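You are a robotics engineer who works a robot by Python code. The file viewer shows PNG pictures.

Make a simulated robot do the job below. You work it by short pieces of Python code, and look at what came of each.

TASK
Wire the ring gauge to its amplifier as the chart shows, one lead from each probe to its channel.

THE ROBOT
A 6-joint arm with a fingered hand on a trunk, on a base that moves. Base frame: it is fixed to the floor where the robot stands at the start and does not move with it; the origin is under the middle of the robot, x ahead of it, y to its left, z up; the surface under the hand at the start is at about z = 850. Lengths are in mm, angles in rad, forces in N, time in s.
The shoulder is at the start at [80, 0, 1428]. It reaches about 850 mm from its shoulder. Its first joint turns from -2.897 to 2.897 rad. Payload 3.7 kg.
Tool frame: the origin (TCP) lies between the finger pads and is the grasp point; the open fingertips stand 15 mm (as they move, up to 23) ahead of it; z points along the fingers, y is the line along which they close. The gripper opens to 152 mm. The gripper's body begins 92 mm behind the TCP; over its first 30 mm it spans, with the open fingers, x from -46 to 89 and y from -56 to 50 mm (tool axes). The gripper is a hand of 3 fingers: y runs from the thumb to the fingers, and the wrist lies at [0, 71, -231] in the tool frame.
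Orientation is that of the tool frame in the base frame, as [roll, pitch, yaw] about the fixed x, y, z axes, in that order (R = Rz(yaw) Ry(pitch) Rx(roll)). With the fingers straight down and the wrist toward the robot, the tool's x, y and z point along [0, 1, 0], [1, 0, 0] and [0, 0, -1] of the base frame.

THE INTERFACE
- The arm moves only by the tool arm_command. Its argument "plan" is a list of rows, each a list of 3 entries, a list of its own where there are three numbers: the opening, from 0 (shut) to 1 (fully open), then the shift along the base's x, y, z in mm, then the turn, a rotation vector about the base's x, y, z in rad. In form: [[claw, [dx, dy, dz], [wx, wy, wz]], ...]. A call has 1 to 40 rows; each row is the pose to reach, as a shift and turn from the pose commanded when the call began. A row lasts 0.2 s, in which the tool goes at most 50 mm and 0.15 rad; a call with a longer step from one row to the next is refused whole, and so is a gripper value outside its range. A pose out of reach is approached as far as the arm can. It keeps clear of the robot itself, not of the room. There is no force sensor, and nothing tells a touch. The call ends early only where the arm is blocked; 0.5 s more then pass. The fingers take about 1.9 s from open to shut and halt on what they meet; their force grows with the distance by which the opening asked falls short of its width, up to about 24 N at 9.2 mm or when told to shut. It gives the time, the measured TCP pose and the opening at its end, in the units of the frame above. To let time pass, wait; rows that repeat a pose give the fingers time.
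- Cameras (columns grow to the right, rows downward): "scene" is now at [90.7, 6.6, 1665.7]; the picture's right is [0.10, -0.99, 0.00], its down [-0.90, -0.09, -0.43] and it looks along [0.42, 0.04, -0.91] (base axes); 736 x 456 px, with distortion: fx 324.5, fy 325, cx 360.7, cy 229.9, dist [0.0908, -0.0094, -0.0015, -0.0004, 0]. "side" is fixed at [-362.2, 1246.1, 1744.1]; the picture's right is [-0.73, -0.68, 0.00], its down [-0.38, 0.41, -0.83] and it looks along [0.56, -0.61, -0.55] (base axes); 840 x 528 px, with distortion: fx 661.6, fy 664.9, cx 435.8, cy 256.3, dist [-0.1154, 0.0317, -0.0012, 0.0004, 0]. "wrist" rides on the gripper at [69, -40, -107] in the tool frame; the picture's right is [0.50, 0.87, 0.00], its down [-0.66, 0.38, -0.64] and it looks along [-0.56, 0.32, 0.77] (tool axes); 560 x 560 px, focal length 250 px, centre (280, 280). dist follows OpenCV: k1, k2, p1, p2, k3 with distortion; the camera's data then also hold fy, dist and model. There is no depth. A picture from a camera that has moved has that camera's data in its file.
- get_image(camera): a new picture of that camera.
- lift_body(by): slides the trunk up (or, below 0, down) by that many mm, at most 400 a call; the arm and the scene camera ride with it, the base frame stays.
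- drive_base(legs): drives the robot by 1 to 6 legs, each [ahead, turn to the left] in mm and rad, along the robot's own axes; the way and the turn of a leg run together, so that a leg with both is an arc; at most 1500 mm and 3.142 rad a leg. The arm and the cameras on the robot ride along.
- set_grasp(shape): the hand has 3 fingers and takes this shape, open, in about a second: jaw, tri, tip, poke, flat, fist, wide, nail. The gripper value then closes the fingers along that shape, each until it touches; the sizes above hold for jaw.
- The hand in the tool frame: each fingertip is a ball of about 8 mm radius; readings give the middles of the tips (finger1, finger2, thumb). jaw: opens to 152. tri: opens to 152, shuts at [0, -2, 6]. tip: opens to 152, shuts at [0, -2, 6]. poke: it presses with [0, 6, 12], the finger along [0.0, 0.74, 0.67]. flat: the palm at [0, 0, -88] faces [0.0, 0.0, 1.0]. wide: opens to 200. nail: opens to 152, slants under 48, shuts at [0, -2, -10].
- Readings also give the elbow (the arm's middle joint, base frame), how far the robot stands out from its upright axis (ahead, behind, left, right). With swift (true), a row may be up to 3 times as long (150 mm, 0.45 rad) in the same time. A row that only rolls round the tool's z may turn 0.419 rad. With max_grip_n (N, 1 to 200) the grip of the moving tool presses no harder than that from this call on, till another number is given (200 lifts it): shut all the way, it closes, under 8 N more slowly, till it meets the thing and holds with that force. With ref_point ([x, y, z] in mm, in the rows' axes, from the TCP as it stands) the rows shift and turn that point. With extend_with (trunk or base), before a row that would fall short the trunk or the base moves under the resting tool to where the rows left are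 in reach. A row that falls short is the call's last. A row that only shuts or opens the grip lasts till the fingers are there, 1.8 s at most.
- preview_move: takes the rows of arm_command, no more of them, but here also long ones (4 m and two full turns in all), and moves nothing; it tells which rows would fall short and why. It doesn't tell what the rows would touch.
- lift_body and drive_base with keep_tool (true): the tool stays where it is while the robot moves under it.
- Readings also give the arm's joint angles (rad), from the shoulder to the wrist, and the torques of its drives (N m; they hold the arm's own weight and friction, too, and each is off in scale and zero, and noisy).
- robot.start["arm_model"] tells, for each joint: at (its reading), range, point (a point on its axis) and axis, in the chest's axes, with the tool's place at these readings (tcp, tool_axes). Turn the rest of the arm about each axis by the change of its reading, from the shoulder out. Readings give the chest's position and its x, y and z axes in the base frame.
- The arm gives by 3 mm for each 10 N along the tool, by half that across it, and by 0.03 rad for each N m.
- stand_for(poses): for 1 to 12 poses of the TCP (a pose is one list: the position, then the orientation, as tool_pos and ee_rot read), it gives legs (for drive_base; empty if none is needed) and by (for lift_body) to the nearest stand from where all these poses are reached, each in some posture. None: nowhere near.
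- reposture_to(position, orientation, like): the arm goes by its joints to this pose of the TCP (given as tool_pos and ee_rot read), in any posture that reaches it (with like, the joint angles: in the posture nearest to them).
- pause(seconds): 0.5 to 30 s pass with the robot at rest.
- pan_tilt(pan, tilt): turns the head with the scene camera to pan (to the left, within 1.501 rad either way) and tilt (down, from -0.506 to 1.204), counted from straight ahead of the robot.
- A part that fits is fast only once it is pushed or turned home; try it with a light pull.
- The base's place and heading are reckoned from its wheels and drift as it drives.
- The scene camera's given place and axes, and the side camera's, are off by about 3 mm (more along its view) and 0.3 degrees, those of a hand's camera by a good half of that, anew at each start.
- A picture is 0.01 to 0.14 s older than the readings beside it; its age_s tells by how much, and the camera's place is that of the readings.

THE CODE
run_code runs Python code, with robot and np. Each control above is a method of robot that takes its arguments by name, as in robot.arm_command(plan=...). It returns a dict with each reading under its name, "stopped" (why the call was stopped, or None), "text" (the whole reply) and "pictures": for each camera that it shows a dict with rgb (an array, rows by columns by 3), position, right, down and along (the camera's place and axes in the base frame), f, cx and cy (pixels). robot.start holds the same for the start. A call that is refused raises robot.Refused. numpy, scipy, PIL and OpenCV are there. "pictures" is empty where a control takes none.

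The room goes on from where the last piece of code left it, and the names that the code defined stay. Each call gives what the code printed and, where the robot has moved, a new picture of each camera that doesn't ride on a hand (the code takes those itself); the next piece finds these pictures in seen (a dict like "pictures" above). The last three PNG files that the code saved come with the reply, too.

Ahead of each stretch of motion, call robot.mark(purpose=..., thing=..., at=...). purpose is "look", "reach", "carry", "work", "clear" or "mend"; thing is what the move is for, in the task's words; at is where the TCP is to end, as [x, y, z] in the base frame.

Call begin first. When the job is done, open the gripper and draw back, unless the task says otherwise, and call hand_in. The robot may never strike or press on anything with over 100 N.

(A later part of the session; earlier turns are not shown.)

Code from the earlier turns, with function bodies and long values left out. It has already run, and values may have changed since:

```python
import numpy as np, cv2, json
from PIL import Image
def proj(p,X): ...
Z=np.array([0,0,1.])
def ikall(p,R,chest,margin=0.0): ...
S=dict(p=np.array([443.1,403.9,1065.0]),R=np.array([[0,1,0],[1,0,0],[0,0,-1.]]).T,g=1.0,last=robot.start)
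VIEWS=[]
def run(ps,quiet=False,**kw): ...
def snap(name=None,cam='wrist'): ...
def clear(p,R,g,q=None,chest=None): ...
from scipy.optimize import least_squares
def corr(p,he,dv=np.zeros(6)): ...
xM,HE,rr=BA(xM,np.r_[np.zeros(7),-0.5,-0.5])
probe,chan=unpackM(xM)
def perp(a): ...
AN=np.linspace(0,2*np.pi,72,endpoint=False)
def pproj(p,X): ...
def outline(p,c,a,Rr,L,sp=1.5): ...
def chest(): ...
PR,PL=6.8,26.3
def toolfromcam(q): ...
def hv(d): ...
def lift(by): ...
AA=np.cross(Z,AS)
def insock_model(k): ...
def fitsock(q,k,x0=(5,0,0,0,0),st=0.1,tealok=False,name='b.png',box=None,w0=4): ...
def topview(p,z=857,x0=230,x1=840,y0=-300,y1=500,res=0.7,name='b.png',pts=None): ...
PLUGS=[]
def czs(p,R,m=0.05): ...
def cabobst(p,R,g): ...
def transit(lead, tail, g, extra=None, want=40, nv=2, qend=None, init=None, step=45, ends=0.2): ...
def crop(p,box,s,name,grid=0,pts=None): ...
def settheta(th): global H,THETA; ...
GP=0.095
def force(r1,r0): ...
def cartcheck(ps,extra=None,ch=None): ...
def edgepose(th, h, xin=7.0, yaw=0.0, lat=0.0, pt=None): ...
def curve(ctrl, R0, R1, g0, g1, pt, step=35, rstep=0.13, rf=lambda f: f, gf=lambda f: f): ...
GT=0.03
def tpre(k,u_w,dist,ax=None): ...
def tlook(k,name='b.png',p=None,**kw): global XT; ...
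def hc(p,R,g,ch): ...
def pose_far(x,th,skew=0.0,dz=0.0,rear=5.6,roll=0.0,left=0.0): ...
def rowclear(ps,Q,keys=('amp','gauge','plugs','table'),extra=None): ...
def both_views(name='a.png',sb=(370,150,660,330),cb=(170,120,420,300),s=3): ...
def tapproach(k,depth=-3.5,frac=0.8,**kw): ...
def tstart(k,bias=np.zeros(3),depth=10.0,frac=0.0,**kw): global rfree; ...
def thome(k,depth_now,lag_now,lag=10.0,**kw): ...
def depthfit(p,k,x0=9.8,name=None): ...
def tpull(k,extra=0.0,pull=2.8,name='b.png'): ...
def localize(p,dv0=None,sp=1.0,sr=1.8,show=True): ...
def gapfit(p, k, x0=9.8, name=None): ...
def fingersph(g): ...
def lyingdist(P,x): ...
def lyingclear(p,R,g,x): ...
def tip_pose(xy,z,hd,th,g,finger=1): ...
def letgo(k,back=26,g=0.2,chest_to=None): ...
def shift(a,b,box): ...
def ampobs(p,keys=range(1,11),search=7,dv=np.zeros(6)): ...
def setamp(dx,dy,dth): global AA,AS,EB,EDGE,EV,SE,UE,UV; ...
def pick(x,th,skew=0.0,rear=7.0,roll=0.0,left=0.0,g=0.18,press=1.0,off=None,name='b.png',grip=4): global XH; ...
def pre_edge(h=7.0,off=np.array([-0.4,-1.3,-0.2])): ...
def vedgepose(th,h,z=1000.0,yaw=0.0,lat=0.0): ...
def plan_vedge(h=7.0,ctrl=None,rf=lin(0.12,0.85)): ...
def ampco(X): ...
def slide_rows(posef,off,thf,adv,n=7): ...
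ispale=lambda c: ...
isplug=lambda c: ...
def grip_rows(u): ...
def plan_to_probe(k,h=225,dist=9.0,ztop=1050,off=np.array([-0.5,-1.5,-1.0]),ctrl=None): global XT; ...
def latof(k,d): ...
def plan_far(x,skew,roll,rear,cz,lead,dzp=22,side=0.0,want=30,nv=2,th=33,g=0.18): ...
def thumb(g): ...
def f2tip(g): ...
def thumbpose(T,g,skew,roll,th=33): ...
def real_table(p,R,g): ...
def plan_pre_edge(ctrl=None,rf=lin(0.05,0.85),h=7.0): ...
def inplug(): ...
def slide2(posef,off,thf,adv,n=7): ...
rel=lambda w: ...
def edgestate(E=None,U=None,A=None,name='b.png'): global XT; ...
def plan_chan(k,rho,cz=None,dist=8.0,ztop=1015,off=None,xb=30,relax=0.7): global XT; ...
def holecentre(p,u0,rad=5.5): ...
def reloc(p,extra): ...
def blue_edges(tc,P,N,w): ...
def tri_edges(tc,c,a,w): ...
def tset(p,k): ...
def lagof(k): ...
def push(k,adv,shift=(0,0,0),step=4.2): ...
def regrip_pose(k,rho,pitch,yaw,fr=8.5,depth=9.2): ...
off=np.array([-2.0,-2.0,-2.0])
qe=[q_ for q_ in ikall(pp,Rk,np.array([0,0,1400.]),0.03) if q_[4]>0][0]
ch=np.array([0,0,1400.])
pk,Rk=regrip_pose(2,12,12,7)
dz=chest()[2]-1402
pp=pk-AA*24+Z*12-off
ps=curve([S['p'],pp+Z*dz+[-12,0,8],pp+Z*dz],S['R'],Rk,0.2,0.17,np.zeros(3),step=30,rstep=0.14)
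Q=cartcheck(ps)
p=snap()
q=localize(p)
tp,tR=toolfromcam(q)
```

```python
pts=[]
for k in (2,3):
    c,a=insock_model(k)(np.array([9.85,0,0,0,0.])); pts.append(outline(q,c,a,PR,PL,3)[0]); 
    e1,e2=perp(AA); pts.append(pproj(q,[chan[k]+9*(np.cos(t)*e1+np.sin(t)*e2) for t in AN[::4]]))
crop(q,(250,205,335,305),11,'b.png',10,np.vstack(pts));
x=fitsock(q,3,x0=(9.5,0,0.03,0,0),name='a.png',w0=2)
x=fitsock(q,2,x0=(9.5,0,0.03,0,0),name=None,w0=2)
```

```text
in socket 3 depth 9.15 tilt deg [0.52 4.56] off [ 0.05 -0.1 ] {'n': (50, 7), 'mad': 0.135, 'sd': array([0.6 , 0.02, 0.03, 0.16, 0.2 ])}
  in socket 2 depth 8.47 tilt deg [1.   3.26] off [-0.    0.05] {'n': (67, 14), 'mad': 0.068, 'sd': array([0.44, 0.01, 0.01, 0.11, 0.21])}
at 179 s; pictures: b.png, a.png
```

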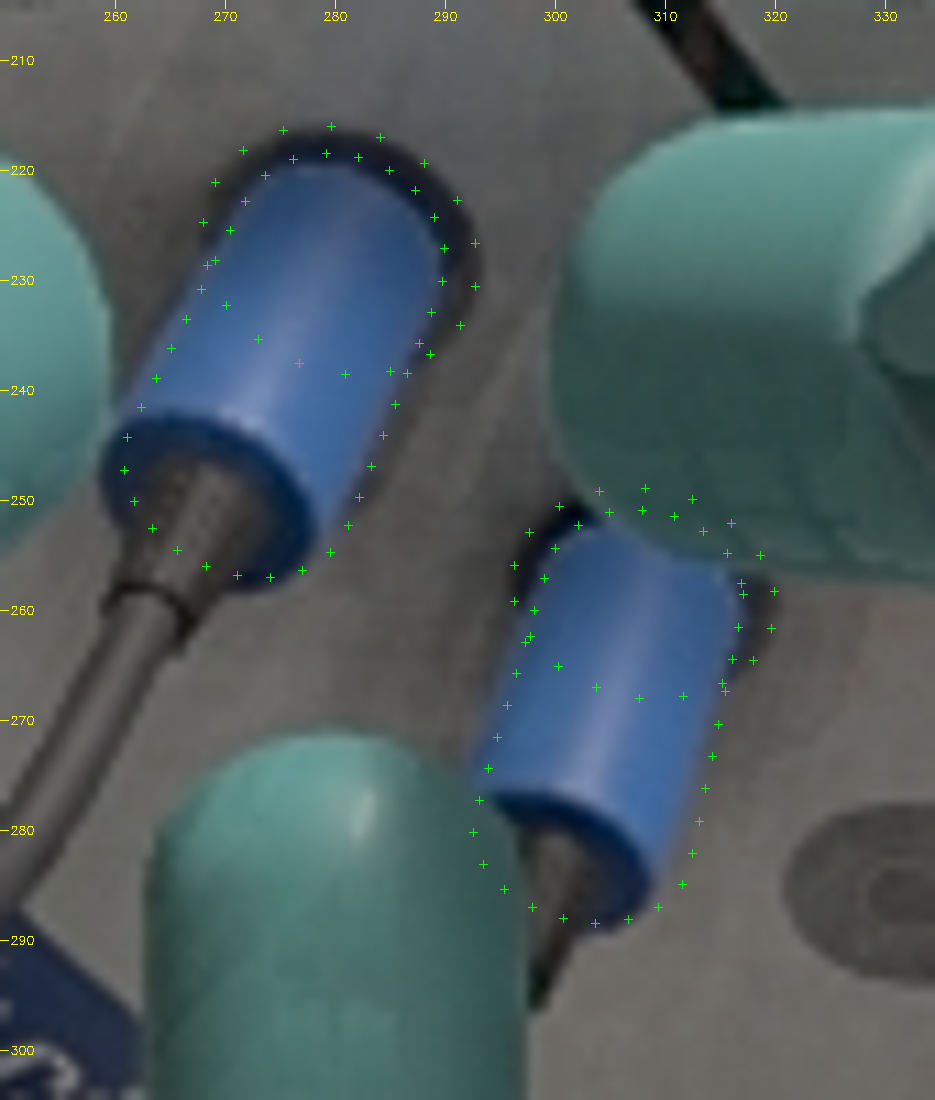

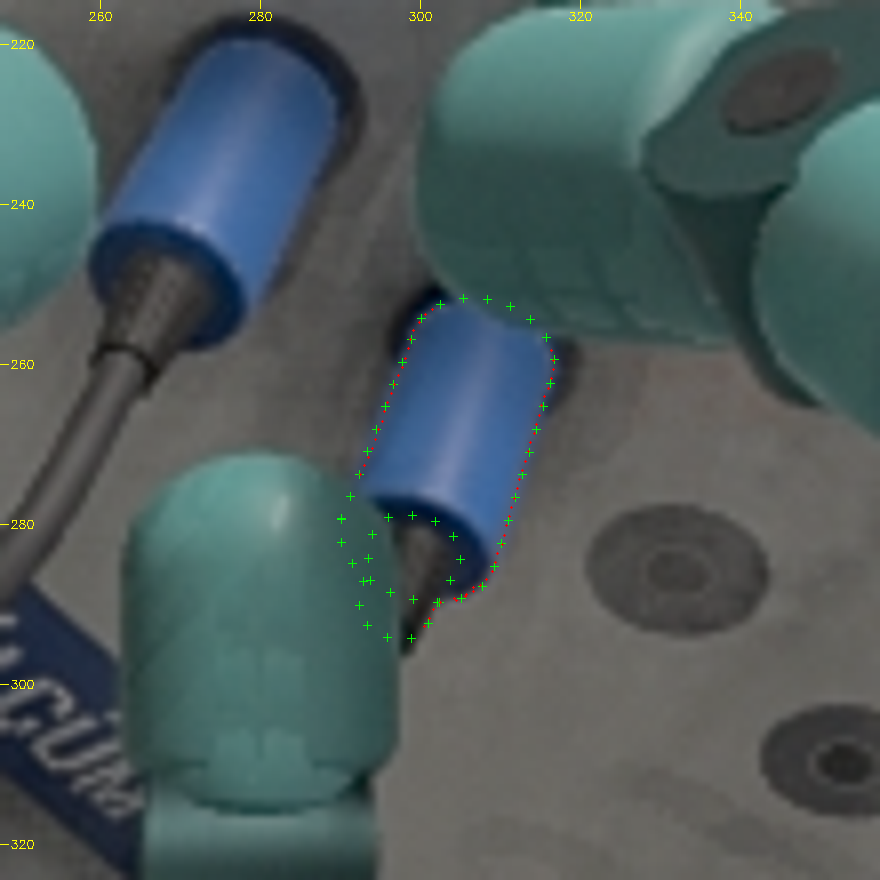

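```python
off=(tp-S['p'])*[0.85,0.85,0.9]; print(off)
pg=pk-off+[0,0,-0.4]
ps=[(pg-AA*14+Z*4,Rk,0.16),(pg-AA*5+Z*0.7,Rk,0.15),(pg,Rk,0.14),(pg,Rk,0.08),(pg,Rk,GT),(pg,Rk,GT)]
PLUGS.remove(2); Q=cartcheck(ps); rowclear(ps,Q,('amp','plugs'))
r=run(ps[:3]); rfree=r; print('free lag',lagof(2))
r=run(ps[3:],max_grip_n=18); print(r['fingertips'],force(r,rfree))
a_t=Rk.T@AA; XT=np.array([-0.3,0,8.5,a_t[0]/a_t[2],a_t[1]/a_t[2]])
d,aw=tlook(2,multi=True); depthfit(VIEWS[-1],2,x0=9.2)
```

```text
[-3.56 -2.77 -1.7 ]
rows 6 min clearance {'table': (60, 2), 'amp': (-1, 2), 'gauge': (24, 0), 'chart': (33, 0), 'plugs': (2, 4)}
  path (566, 403, 950) (580, 403, 946) (580, 403, 946)
  q range [-0.84  0.4   0.89 -0.05 -0.17  1.35] [-0.82  0.44  0.99  0.11 -0.13  1.52]
   amp [12, 3, -1, 0, 0, 0]
   plugs [3, 4, 2, 1, 1, 1]
t 181.1 tcp [575.7 402.2 944.8] err [-4.7 -1.6 -1.9] rot mrad [-0.07  1.12 -0.45] gap 21.4 q [-0.83  0.42  0.93  0.05 -0.14  1.42] chest 1403.0 stopped None
free lag 4.696668577378755
t 182.8 tcp [575.7 402.3 945.2] err [-4.7 -1.5 -1.5] rot mrad [-2.09 -0.73 -3.97] gap 9.7 q [-0.83  0.42  0.93  0.05 -0.14  1.42] chest 1403.0 stopped None
[[10.9, 5.6, 5.4], [-10.8, 7.3, 5.6], [-0.6, -11.9, 6.5]] [ 1.85  2.31 -2.44]
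  loc [1, 4] dv [-0.16 -1.48 -0.65  0.37  0.3  -0.88] maxres 0.06
  tripod centre [-0.39  0.39] (tips [-0.44  0.48] ) from rear 7.4 tilt to f1 16.3 side -2.3 tip [ 5.83  5.26 31.74] [37, 42, 23] mad 0.23 score 82 rim res 0.16
  tip-hole lateral [-0.    0.01  1.18] depth 8.98 tilt 3.7 deg [1.   0.02 0.06] | tcp-cmd [-4.8  -2.89 -1.55]
  socket 2 depth 8.84 tilt [-1.38  1.96] off [0.06 0.05] [32, 42, 23] mad 0.20
at 183 s; pictures: scene, side, b.png
```

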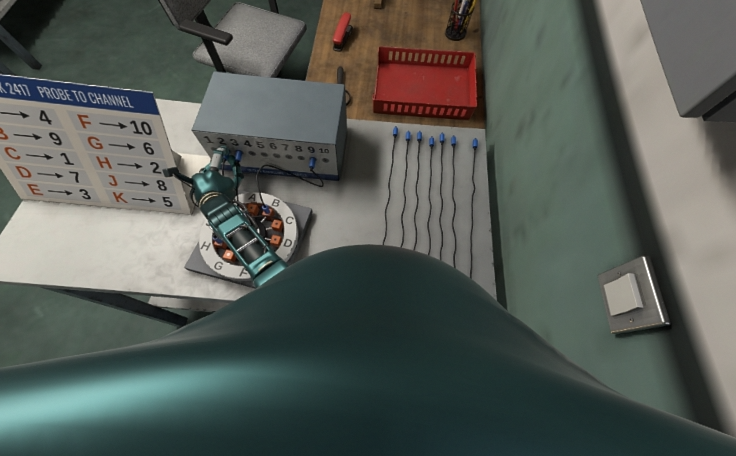

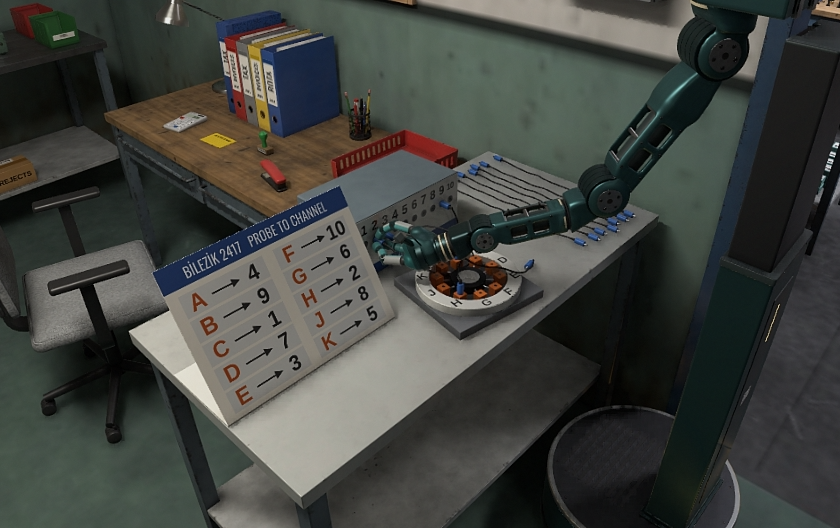

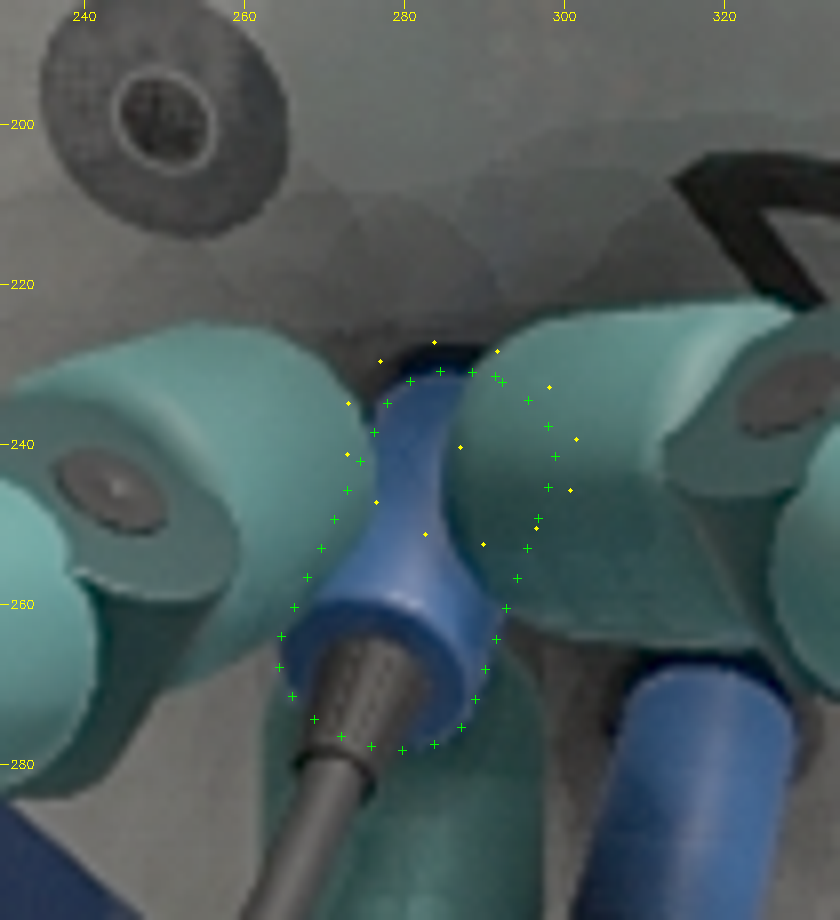

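```python
robot.mark(purpose='work',thing='push plug into channel 2',at=(S['p']+AA).tolist())
d,aw=push(2,7.5,(0,0.4,1.2)); p=VIEWS[-1]
depthfit(p,3); print('amp check',[(k,(u-pproj(corr(p,HE),chan[k])[0]).round(1)) for k,u in p['ob']])
```

```text
t 183.7 tcp [576.6 403.3 945.8] err [-11.3   -0.91  -2.1 ] rot mrad [-3.5   3.21  0.48] gap 9.8 q [-0.82  0.44  0.91  0.13 -0.14  1.34] chest 1402.7 stopped None
  force [15.18  4.02 -3.28] lag 11.3
  loc [1, 4] dv [ 0.07 -1.69 -0.46  0.18  0.17 -0.82] maxres 0.06
  tripod centre [-0.31  0.46] (tips [-0.44  0.48] ) from rear 8.3 tilt to f1 16.9 side -3.2 tip [ 5.75  5.7  30.79] [31, 45, 24] mad 0.17 score 87 rim res 0.15
  tip-hole lateral [ 0.   -0.27  1.36] depth 9.66 tilt 3.7 deg [1.   0.01 0.06] | tcp-cmd [-10.77  -3.04  -2.72]
  socket 2 depth 9.33 tilt [-0.61  1.69] off [0.02 0.03] [32, 44, 24] mad 0.19
  socket 3 depth 8.62 tilt [1.03 2.45] off [-0. -0.] [80, 4, 0] mad 0.13
amp check [(1, array([-1.7, -3. ])), (4, array([-0.7, -1.8]))]
at 184 s; pictures: scene, side, b.png
```

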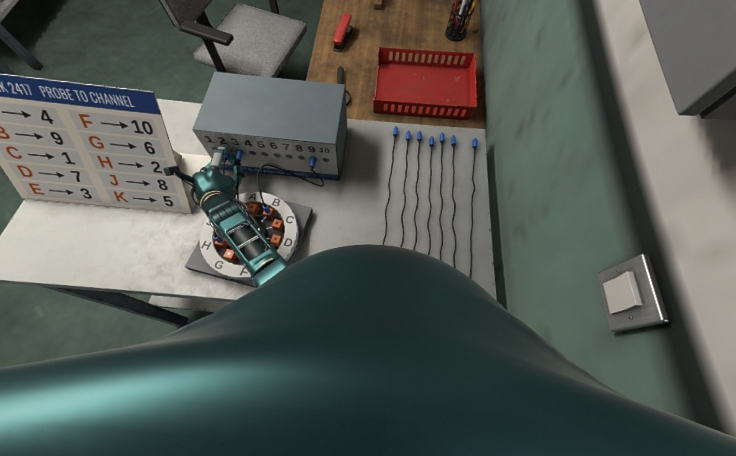

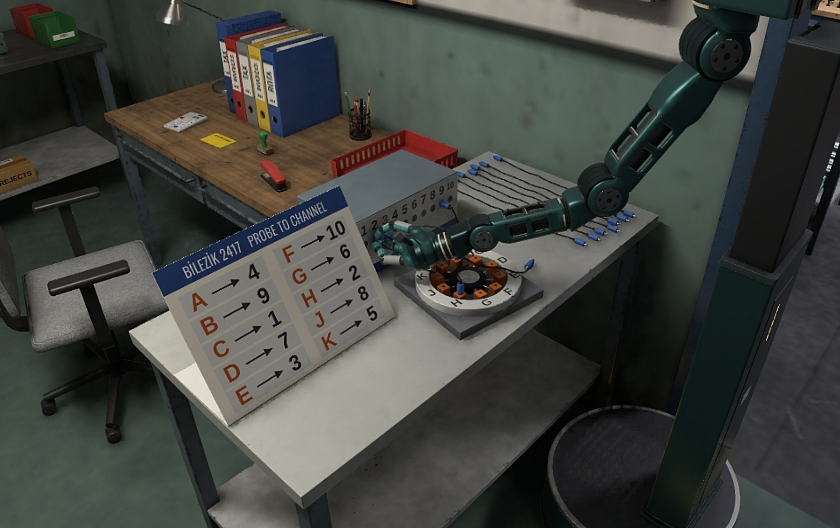

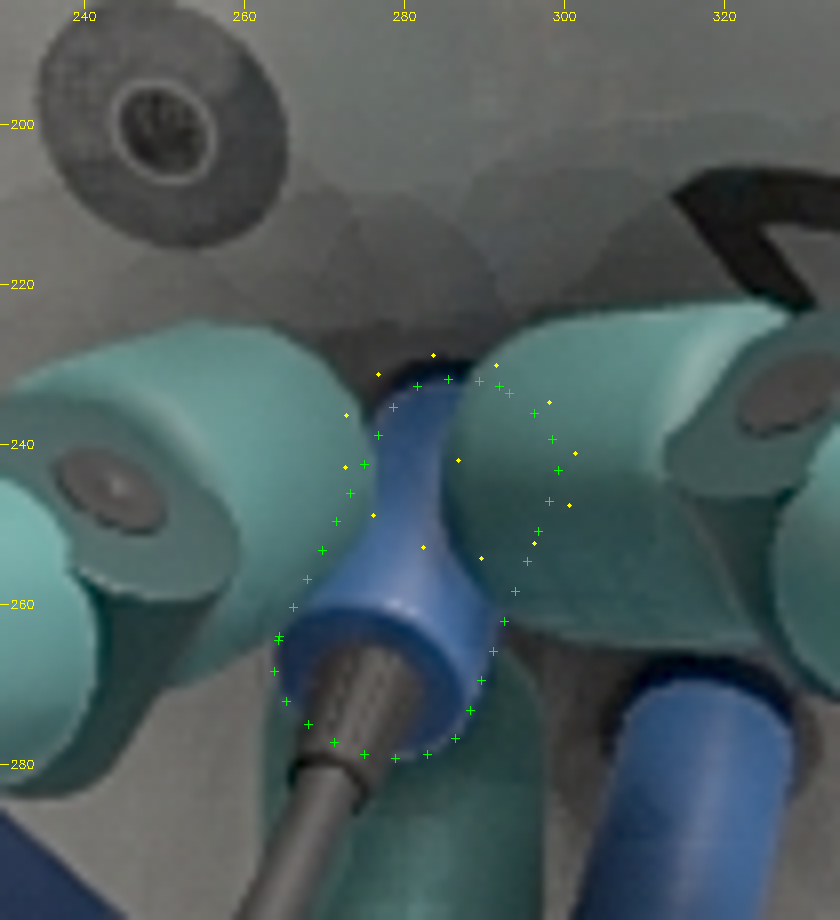

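```python
d,aw=push(2,-1.0,(0,0.2,1.6)); p=VIEWS[-1]
depthfit(p,3); print('amp check',[(k,(u-pproj(corr(p,HE),chan[k])[0]).round(1)) for k,u in p['ob']])
```

```text
t 184.2 tcp [576.7 403.2 946.2] err [-10.2   -1.21  -3.3 ] rot mrad [-5.3   4.09  1.48] gap 9.8 q [-0.82  0.43  0.92  0.12 -0.15  1.34] chest 1402.6 stopped None
  force [8.96 0.38 0.07] lag 10.2
  loc [1, 4] dv [ 0.1  -1.66 -0.44  0.15  0.15 -0.78] maxres 0.06
  tripod centre [-0.4   0.37] (tips [-0.44  0.48] ) from rear 8.2 tilt to f1 16.0 side -3.1 tip [ 5.33  5.37 30.99] [34, 43, 24] mad 0.15 score 86 rim res 0.06
  tip-hole lateral [ 0.   -0.21  1.11] depth 9.80 tilt 2.8 deg [1.   0.01 0.05] | tcp-cmd [-9.7  -3.37 -3.97]
  socket 2 depth 9.78 tilt [-1.02  1.36] off [0.07 0.03] [32, 43, 23] mad 0.14
  socket 3 depth 8.58 tilt [0.95 2.89] off [0.03 0.05] [68, 6, 0] mad 0.11
amp check [(1, array([-1.8, -2.9])), (4, array([-0.7, -1.7]))]
at 184 s; pictures: scene, side, b.png
```

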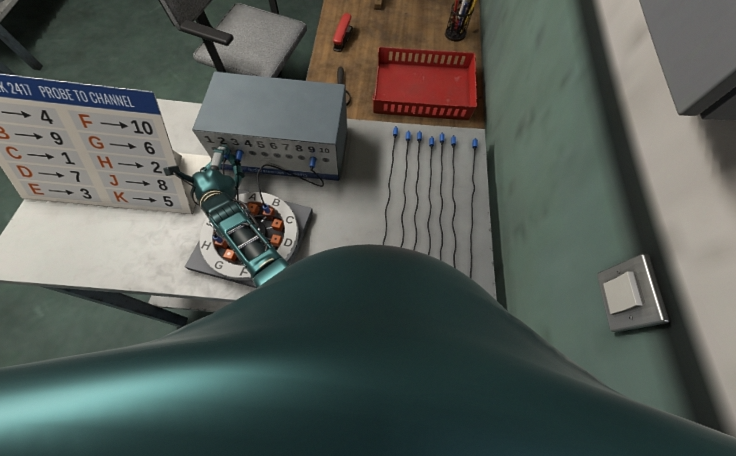

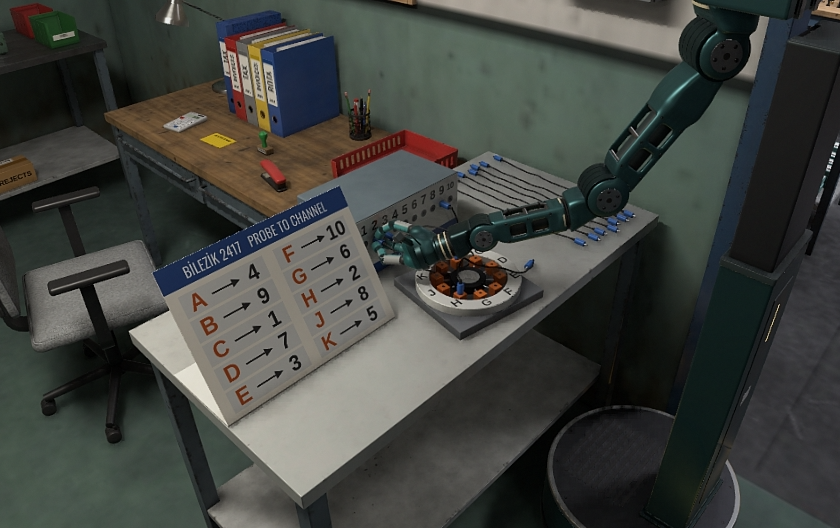

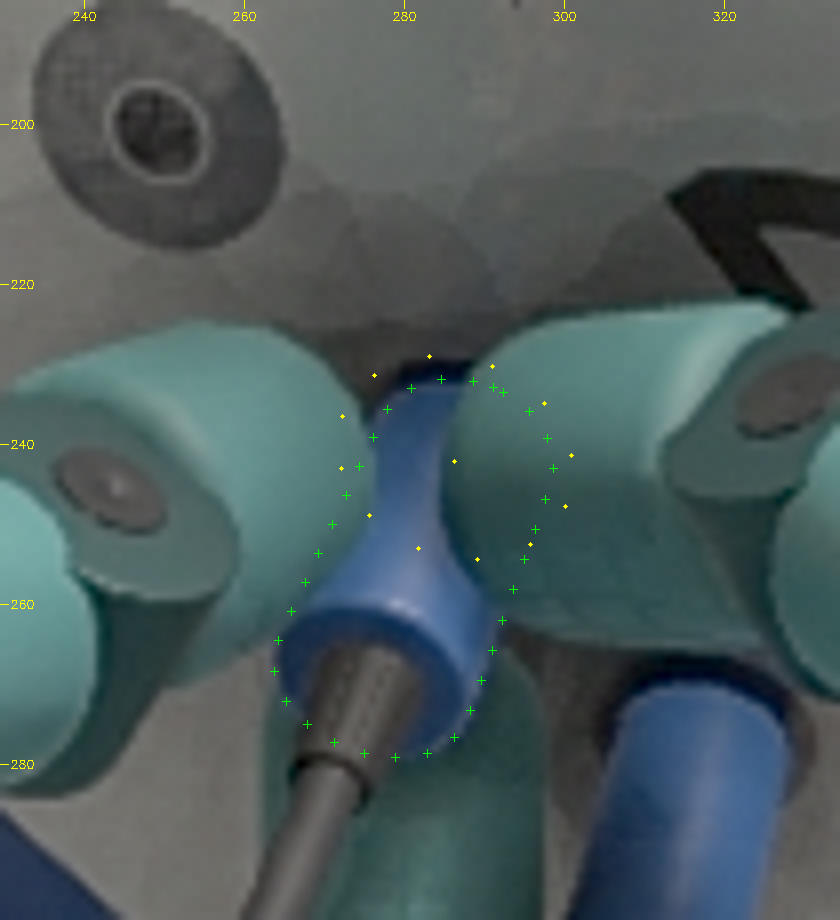

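```python
LAG0=3.7
tpull(2,pull=2.6); p=VIEWS[-1]; depthfit(p,3)
```

```text
t 184.8 tcp [576.5 402.9 946.1] err [-0.5 -1.5 -3.4] rot mrad [-1.52  7.17 -3.35] gap 9.7 q [-0.83  0.42  0.95  0.02 -0.16  1.45] chest 1403.0 stopped None
  force [ 0.1   2.31 -0.2 ] lag -3.2
  loc [1, 4] dv [-0.57 -0.73 -1.02  0.16  0.55 -0.44] maxres 0.03
  socket 2 depth 9.86 tilt [-1.38  0.53] off [0.1  0.05] [34, 39, 22] mad 0.17
  socket 3 depth 8.58 tilt [1.12 2.64] off [0.04 0.05] [58, 6, 1] mad 0.13
at 185 s; pictures: scene, side, b.png
```

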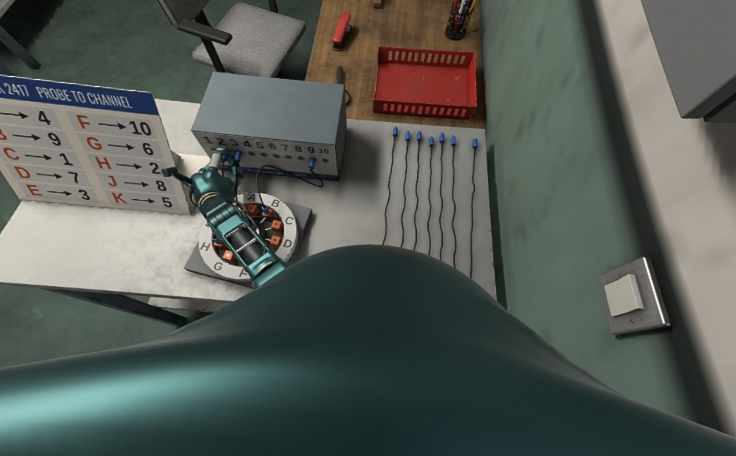

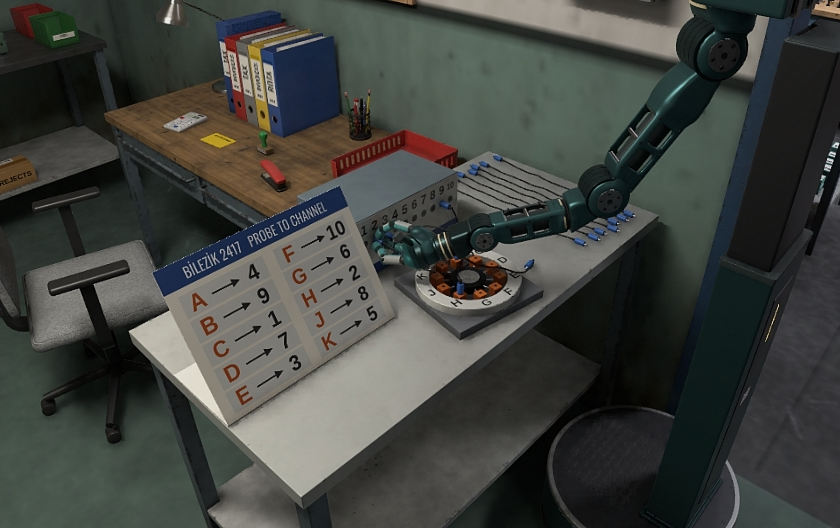

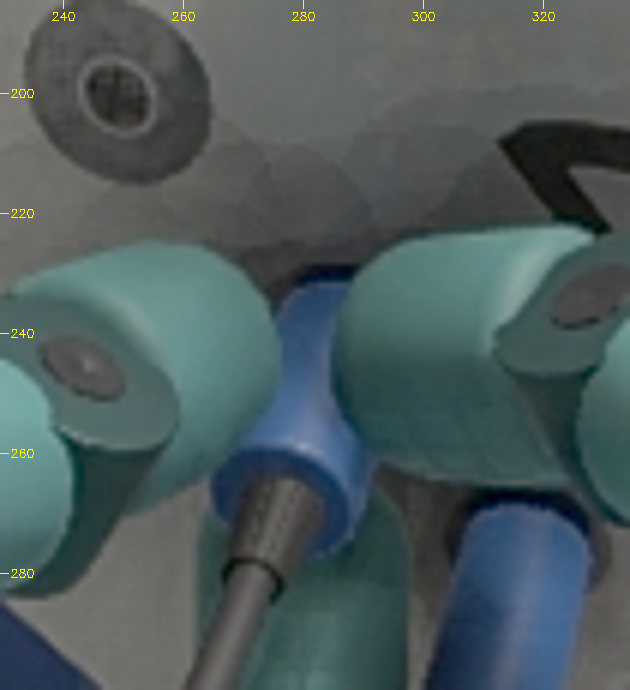

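```python
PLUGS.append(2)
ps=letgo(2,back=22,g=0.15); pl=ps[-1][0]; ps+=[(pl+[-12,-1,14],S['R'],0.16),(pl+[-22,-4,36],S['R'],0.17),(pl+[-26,-6,48],S['R'],0.18)]
robot.mark(purpose='clear',thing='plug in channel 2',at=ps[-1][0].tolist())
run(ps,max_grip_n=6)
p=snap(); q=localize(p)
pts=[]
for k in (2,3):
    depthfit(p,k); c,a=insock_model(k)(np.array([9.85,0,0,0,0.])); pts.append(outline(q,c,a,PR,PL,3)[0])
u=pproj(q,0.5*(chan[2]+chan[3])-AA*12)[0].astype(int)
crop(q,(u[0]-55,u[1]-60,u[0]+55,u[1]+60),9,'b.png',10,np.vstack(pts));
sd,sc=both_views(sb=(400,220,580,330),cb=(190,170,340,290),s=6)
```

```text
t 187.2 tcp [528.8 392.5 998.8] err [-2.82 -3.86 -2.23] rot mrad [-2.03  1.67 -1.38] gap 27.1 q [-0.9   0.25  1.41 -0.14 -0.45  1.62] chest 1403.0 stopped None
  loc [1, 5, 6] dv [-0.18  0.12 -0.72  0.36  0.48 -0.11] maxres 0.07
  socket 2 depth 9.80 tilt [0. 0.] off [0. 0.] [0, 0, 0] mad nan
  socket 3 depth 8.79 tilt [-2.74  0.43] off [0.09 0.05] [57, 10, 12] mad 0.11
at 187 s; pictures: scene, side, b.png, a.png
```

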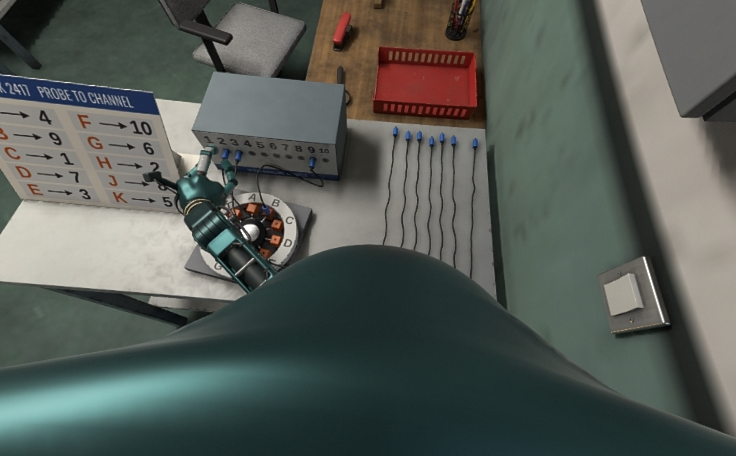

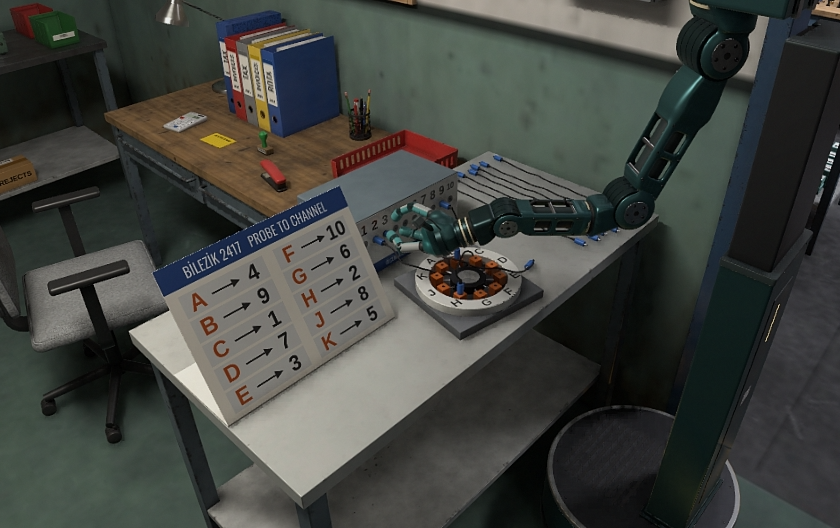

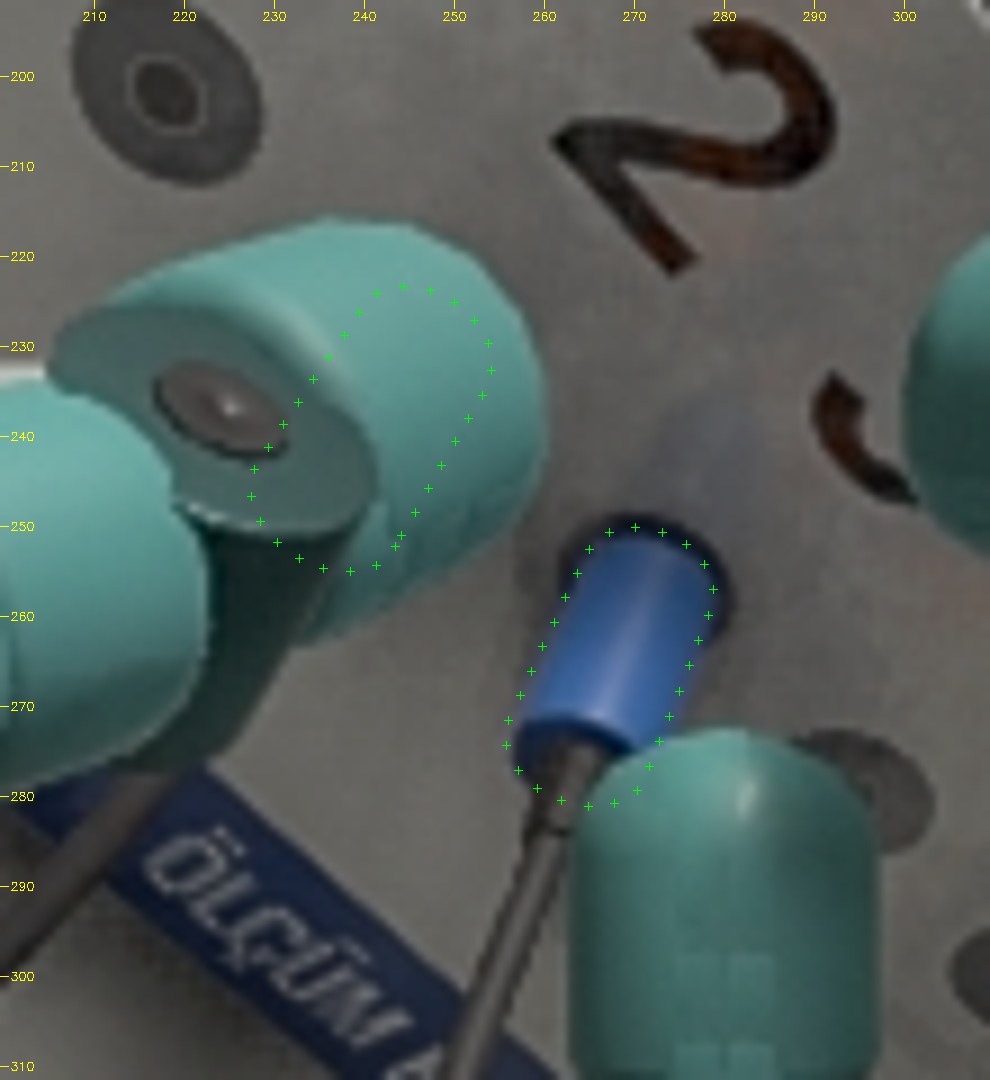

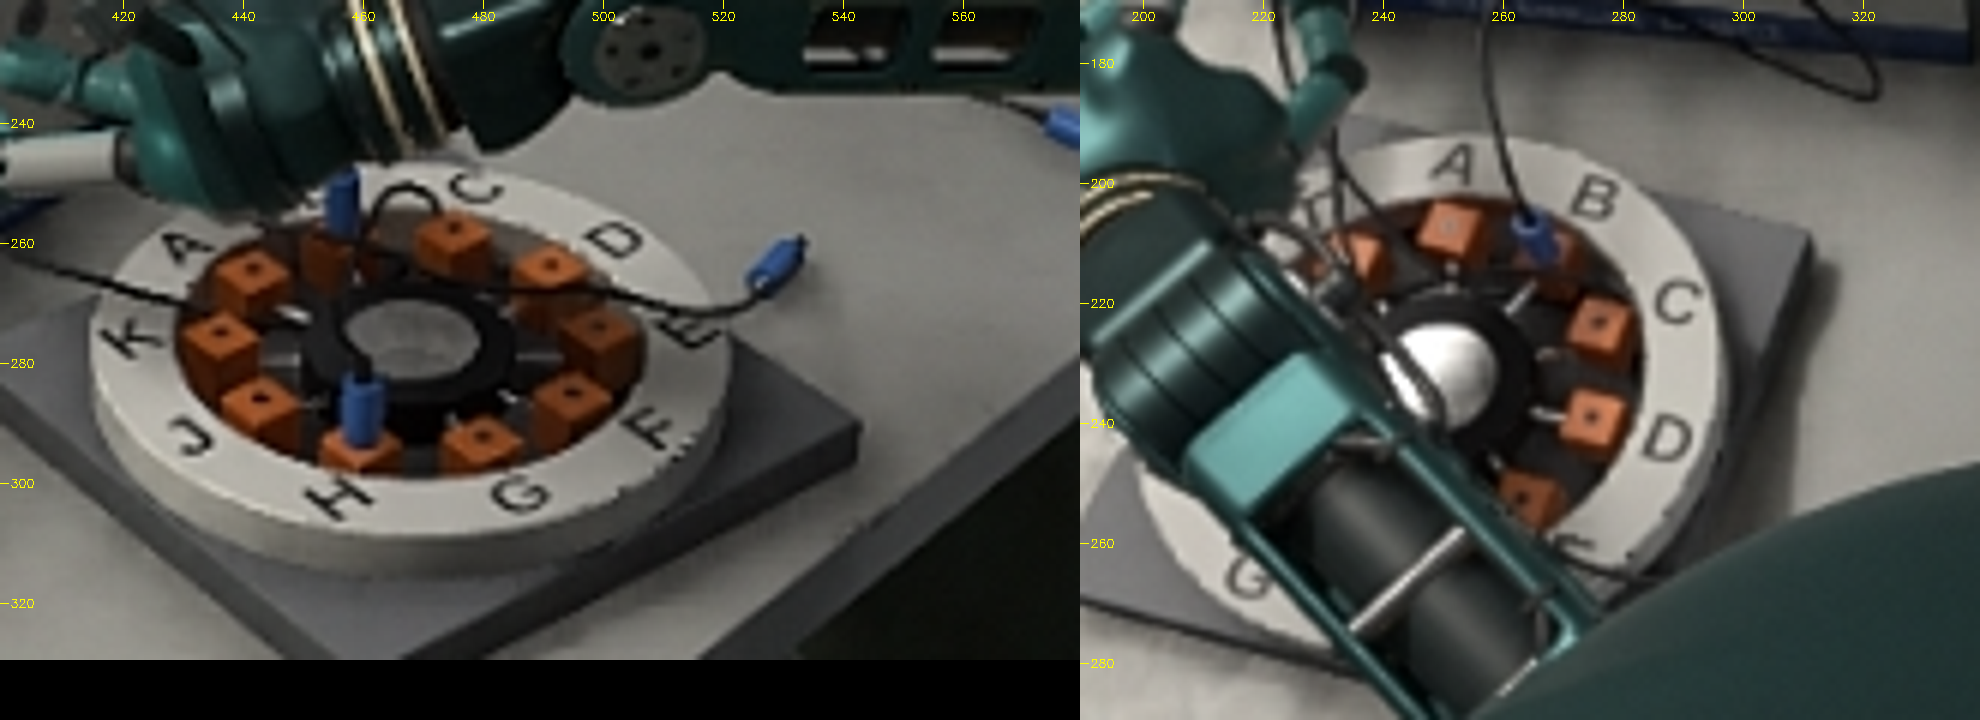

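```python
def onplane(p,uv,z):
    f=lambda xy:(proj(p,np.r_[xy,z][None])[0]-uv); return np.r_[least_squares(f,[400.,200.]).x,z]
for z in (857,875,895): print(z,onplane(sd,np.array([525.2,267.3]),z),onplane(sd,np.array([532,261.0]),z))
im=topview(sd,857,230,500,0,330,0.3,'b.png')
crop(sd,(490,240,560,290),14,'a.png',10);
```

```text
857 [349.56 156.12 857.  ] [353.18 123.5  857.  ]
875 [335.11 178.29 875.  ] [338.67 146.33 875.  ]
895 [319.06 202.92 895.  ] [322.53 171.7  895.  ]
at 187 s; pictures: b.png, a.png
```

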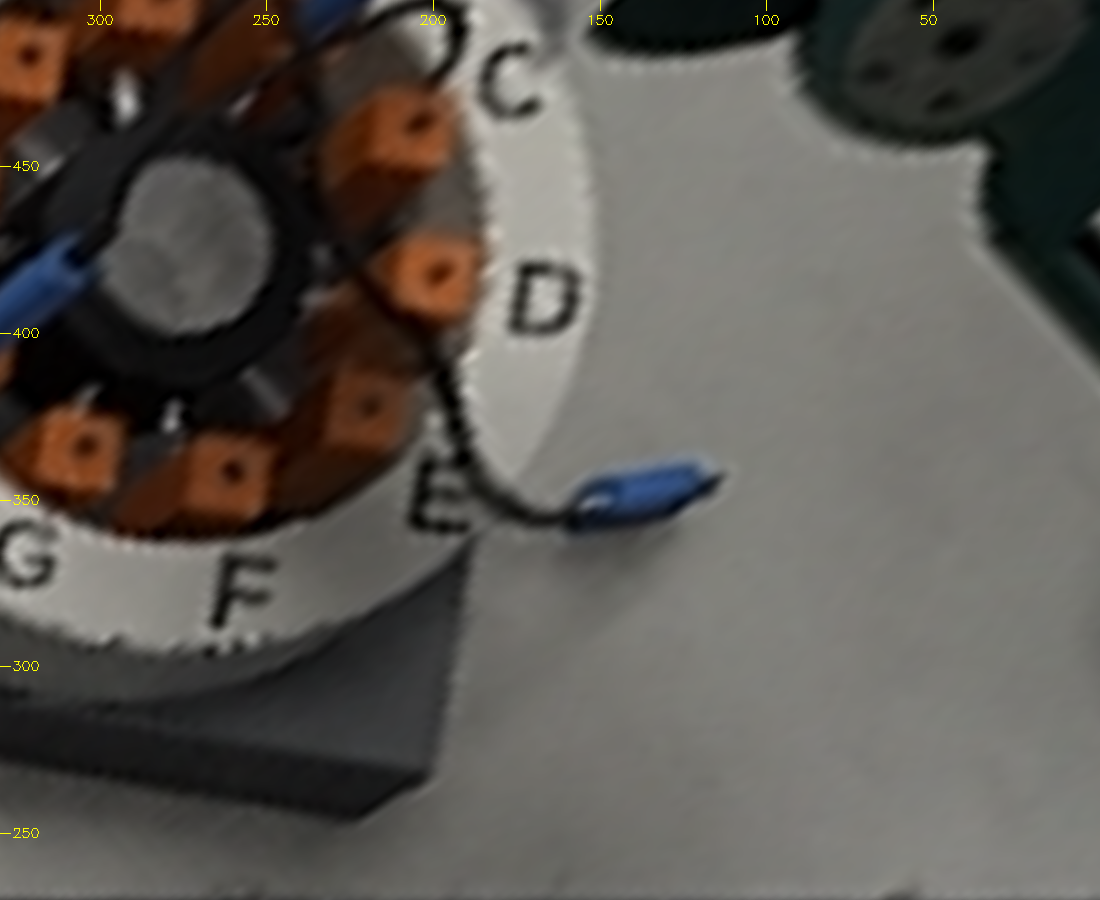

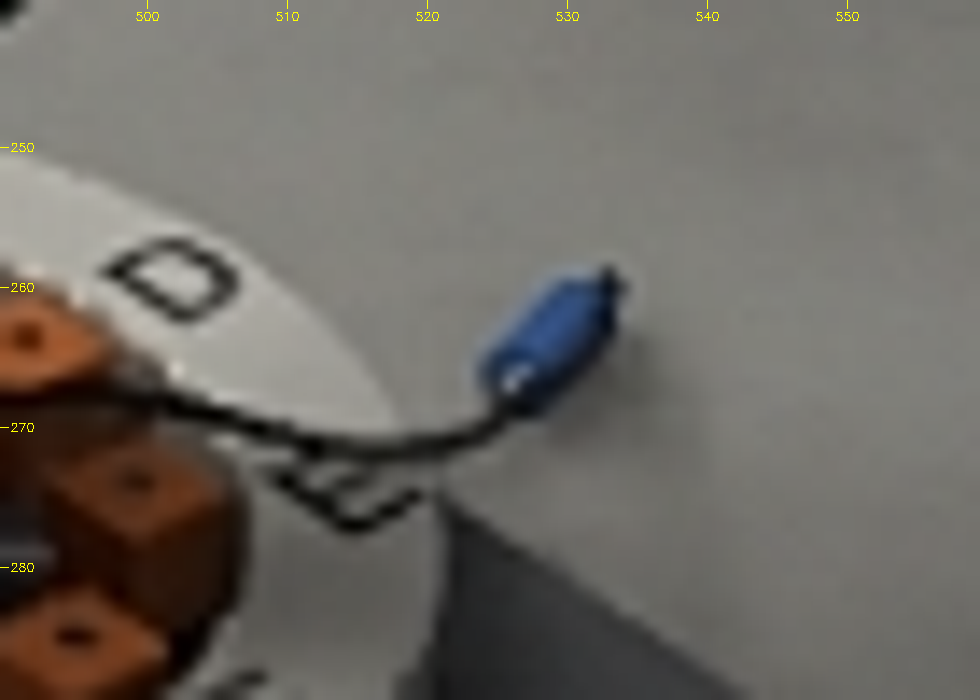

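```python
xn=np.array([351.5,140,np.radians(96)])
for th in (38,45):
  settheta(th)
  for sk in (-40,-20,0,20):
    pg,Rg=pose_far(xn,th,sk,0,7.2,0); r_=hc(pg,Rg,0.18,1403)
    print(th,sk,czs(pg,Rg),None if r_ is None else ({k:round(float(v),1) for k,v in r_[0].items() if v<40},np.round(r_[1],2)))
settheta(38)
pv,Rv=vedgepose(38,20); print('vedge',czs(pv,Rv),np.round(hc(pv,Rv,GP,1403)[1],2))
pe,Re=edgepose(38,20); print('edge',np.round(hc(pe,Re,GP,1403)[1],2))
for h in (225,315,135,45):
    XT=np.array([-0.3,0,8,0.17,0.1]); pk,Rk=tpre('E',hv(h),0); r_=hc(pk,Rk,GT,1403); print(h,czs(pk,Rk),None if r_ is None else ({k:round(float(v),1) for k,v in r_[0].items() if v<40},np.round(r_[1],2)))
```

```text
38 -40 (1400, 1470) ({'table': -3.0, 'gauge': 37.5}, array([ 0.13, -0.18,  1.8 ,  0.71, -1.93, -0.19]))
38 -20 (1460, 1470) None
38 0 None None
38 20 (1470, 1470) None
45 -40 (1420, 1470) None
45 -20 (1470, 1470) None
45 0 None None
45 20 None None
vedge (1080, 1470) [-0.05  0.15  1.89  0.09 -0.89 -2.61]
edge [ 0.18  0.23  1.58  1.4  -1.37  0.84]
225 (1280, 1470) ({'gauge': 14.0}, array([-0.99,  0.04,  1.98, -0.69, -1.57, -2.  ]))
315 (1250, 1470) ({'gauge': 14.0}, array([-0.53,  0.11,  1.9 ,  0.63, -1.48,  2.54]))
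135 None None
45 None None
at 187 s; pictures: none, as the robot has not moved
```

```python
settheta(38); pp,Rp=pose_far(xn,38,-40,42,10,0)
robot.mark(purpose='reach',thing='near plug of lead E-3',at=pose_far(xn,38,-40,0,7.2,0)[0].tolist())
lift(1462-chest()[2])
qe=hc(pp,Rp,0.2,chest()[2])[1]; print(qe)
ps=transit([],[(pp,Rp)],0.2,extra=cabobst,want=30,nv=2,qend=qe)
```

```text
lift 188.5 [529.1, 394.3, 1057.9] err [-2.52 -2.06 -2.13] [-0.7, 0.9, 1460.2] None
[ 0.12 -0.18  1.74  0.7  -1.88 -0.22]
rows 12 min clearance {'table': (38, 11), 'amp': (69, 0), 'gauge': (45, 11), 'cab': (31, 6)}
  path (521, 373, 1056) (493, 294, 1053) (461, 221, 1043) (431, 169, 1018) (402, 135, 972) (362, 135, 923)
  q range [-0.88 -0.23  1.51 -0.08 -1.88 -0.22] [ 0.12  0.19  2.14  0.7  -0.52  1.55]
   every row is in reach
at 188 s; pictures: scene, side
```

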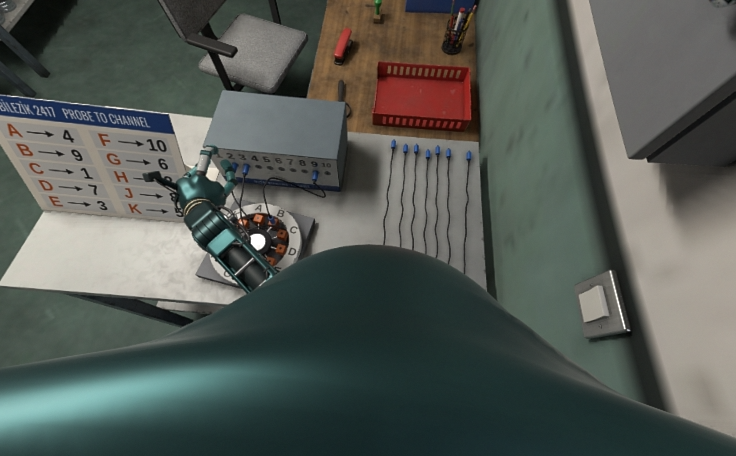

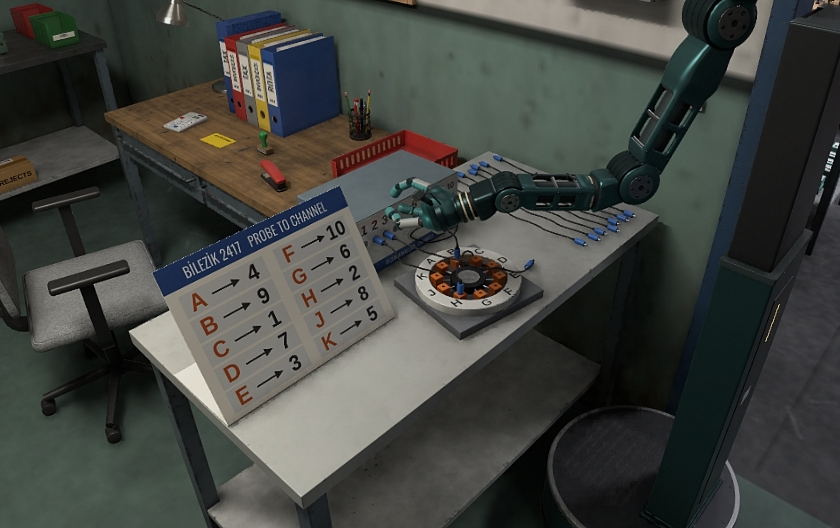

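```python
pp=pp+Z*14+[0,-6,0]
ps=transit([],[(pp,Rp)],0.2,extra=cabobst,want=30,nv=2,qend=qe)
run(ps)
p=snap(); q=corr(p,HE)
Image.fromarray(p['rgb'][60:400,110:450]).resize((1020,1020),Image.BICUBIC).save('b.png')
sd,sc=both_views(sb=(480,220,580,300),cb=(250,200,400,300),s=7)
```

```text
rows 12 min clearance {'table': (52, 11), 'amp': (70, 0), 'gauge': (58, 11), 'cab': (29, 7)}
  path (520, 374, 1056) (490, 298, 1052) (457, 228, 1044) (424, 178, 1023) (394, 138, 981) (359, 131, 935)
  q range [-0.88 -0.26  1.51 -0.07 -1.94 -0.2 ] [ 0.15  0.19  2.15  0.71 -0.51  1.55]
   every row is in reach
t 191.4 tcp [348.4 130.  925.3] err [-4.5  -2.45 -1.06] rot mrad [ 1.69  1.53 -0.52] gap 30.4 q [ 0.16 -0.19  1.8   0.7  -1.95 -0.22] chest 1460.1 stopped None
at 191 s; pictures: scene, side, b.png, a.png
```

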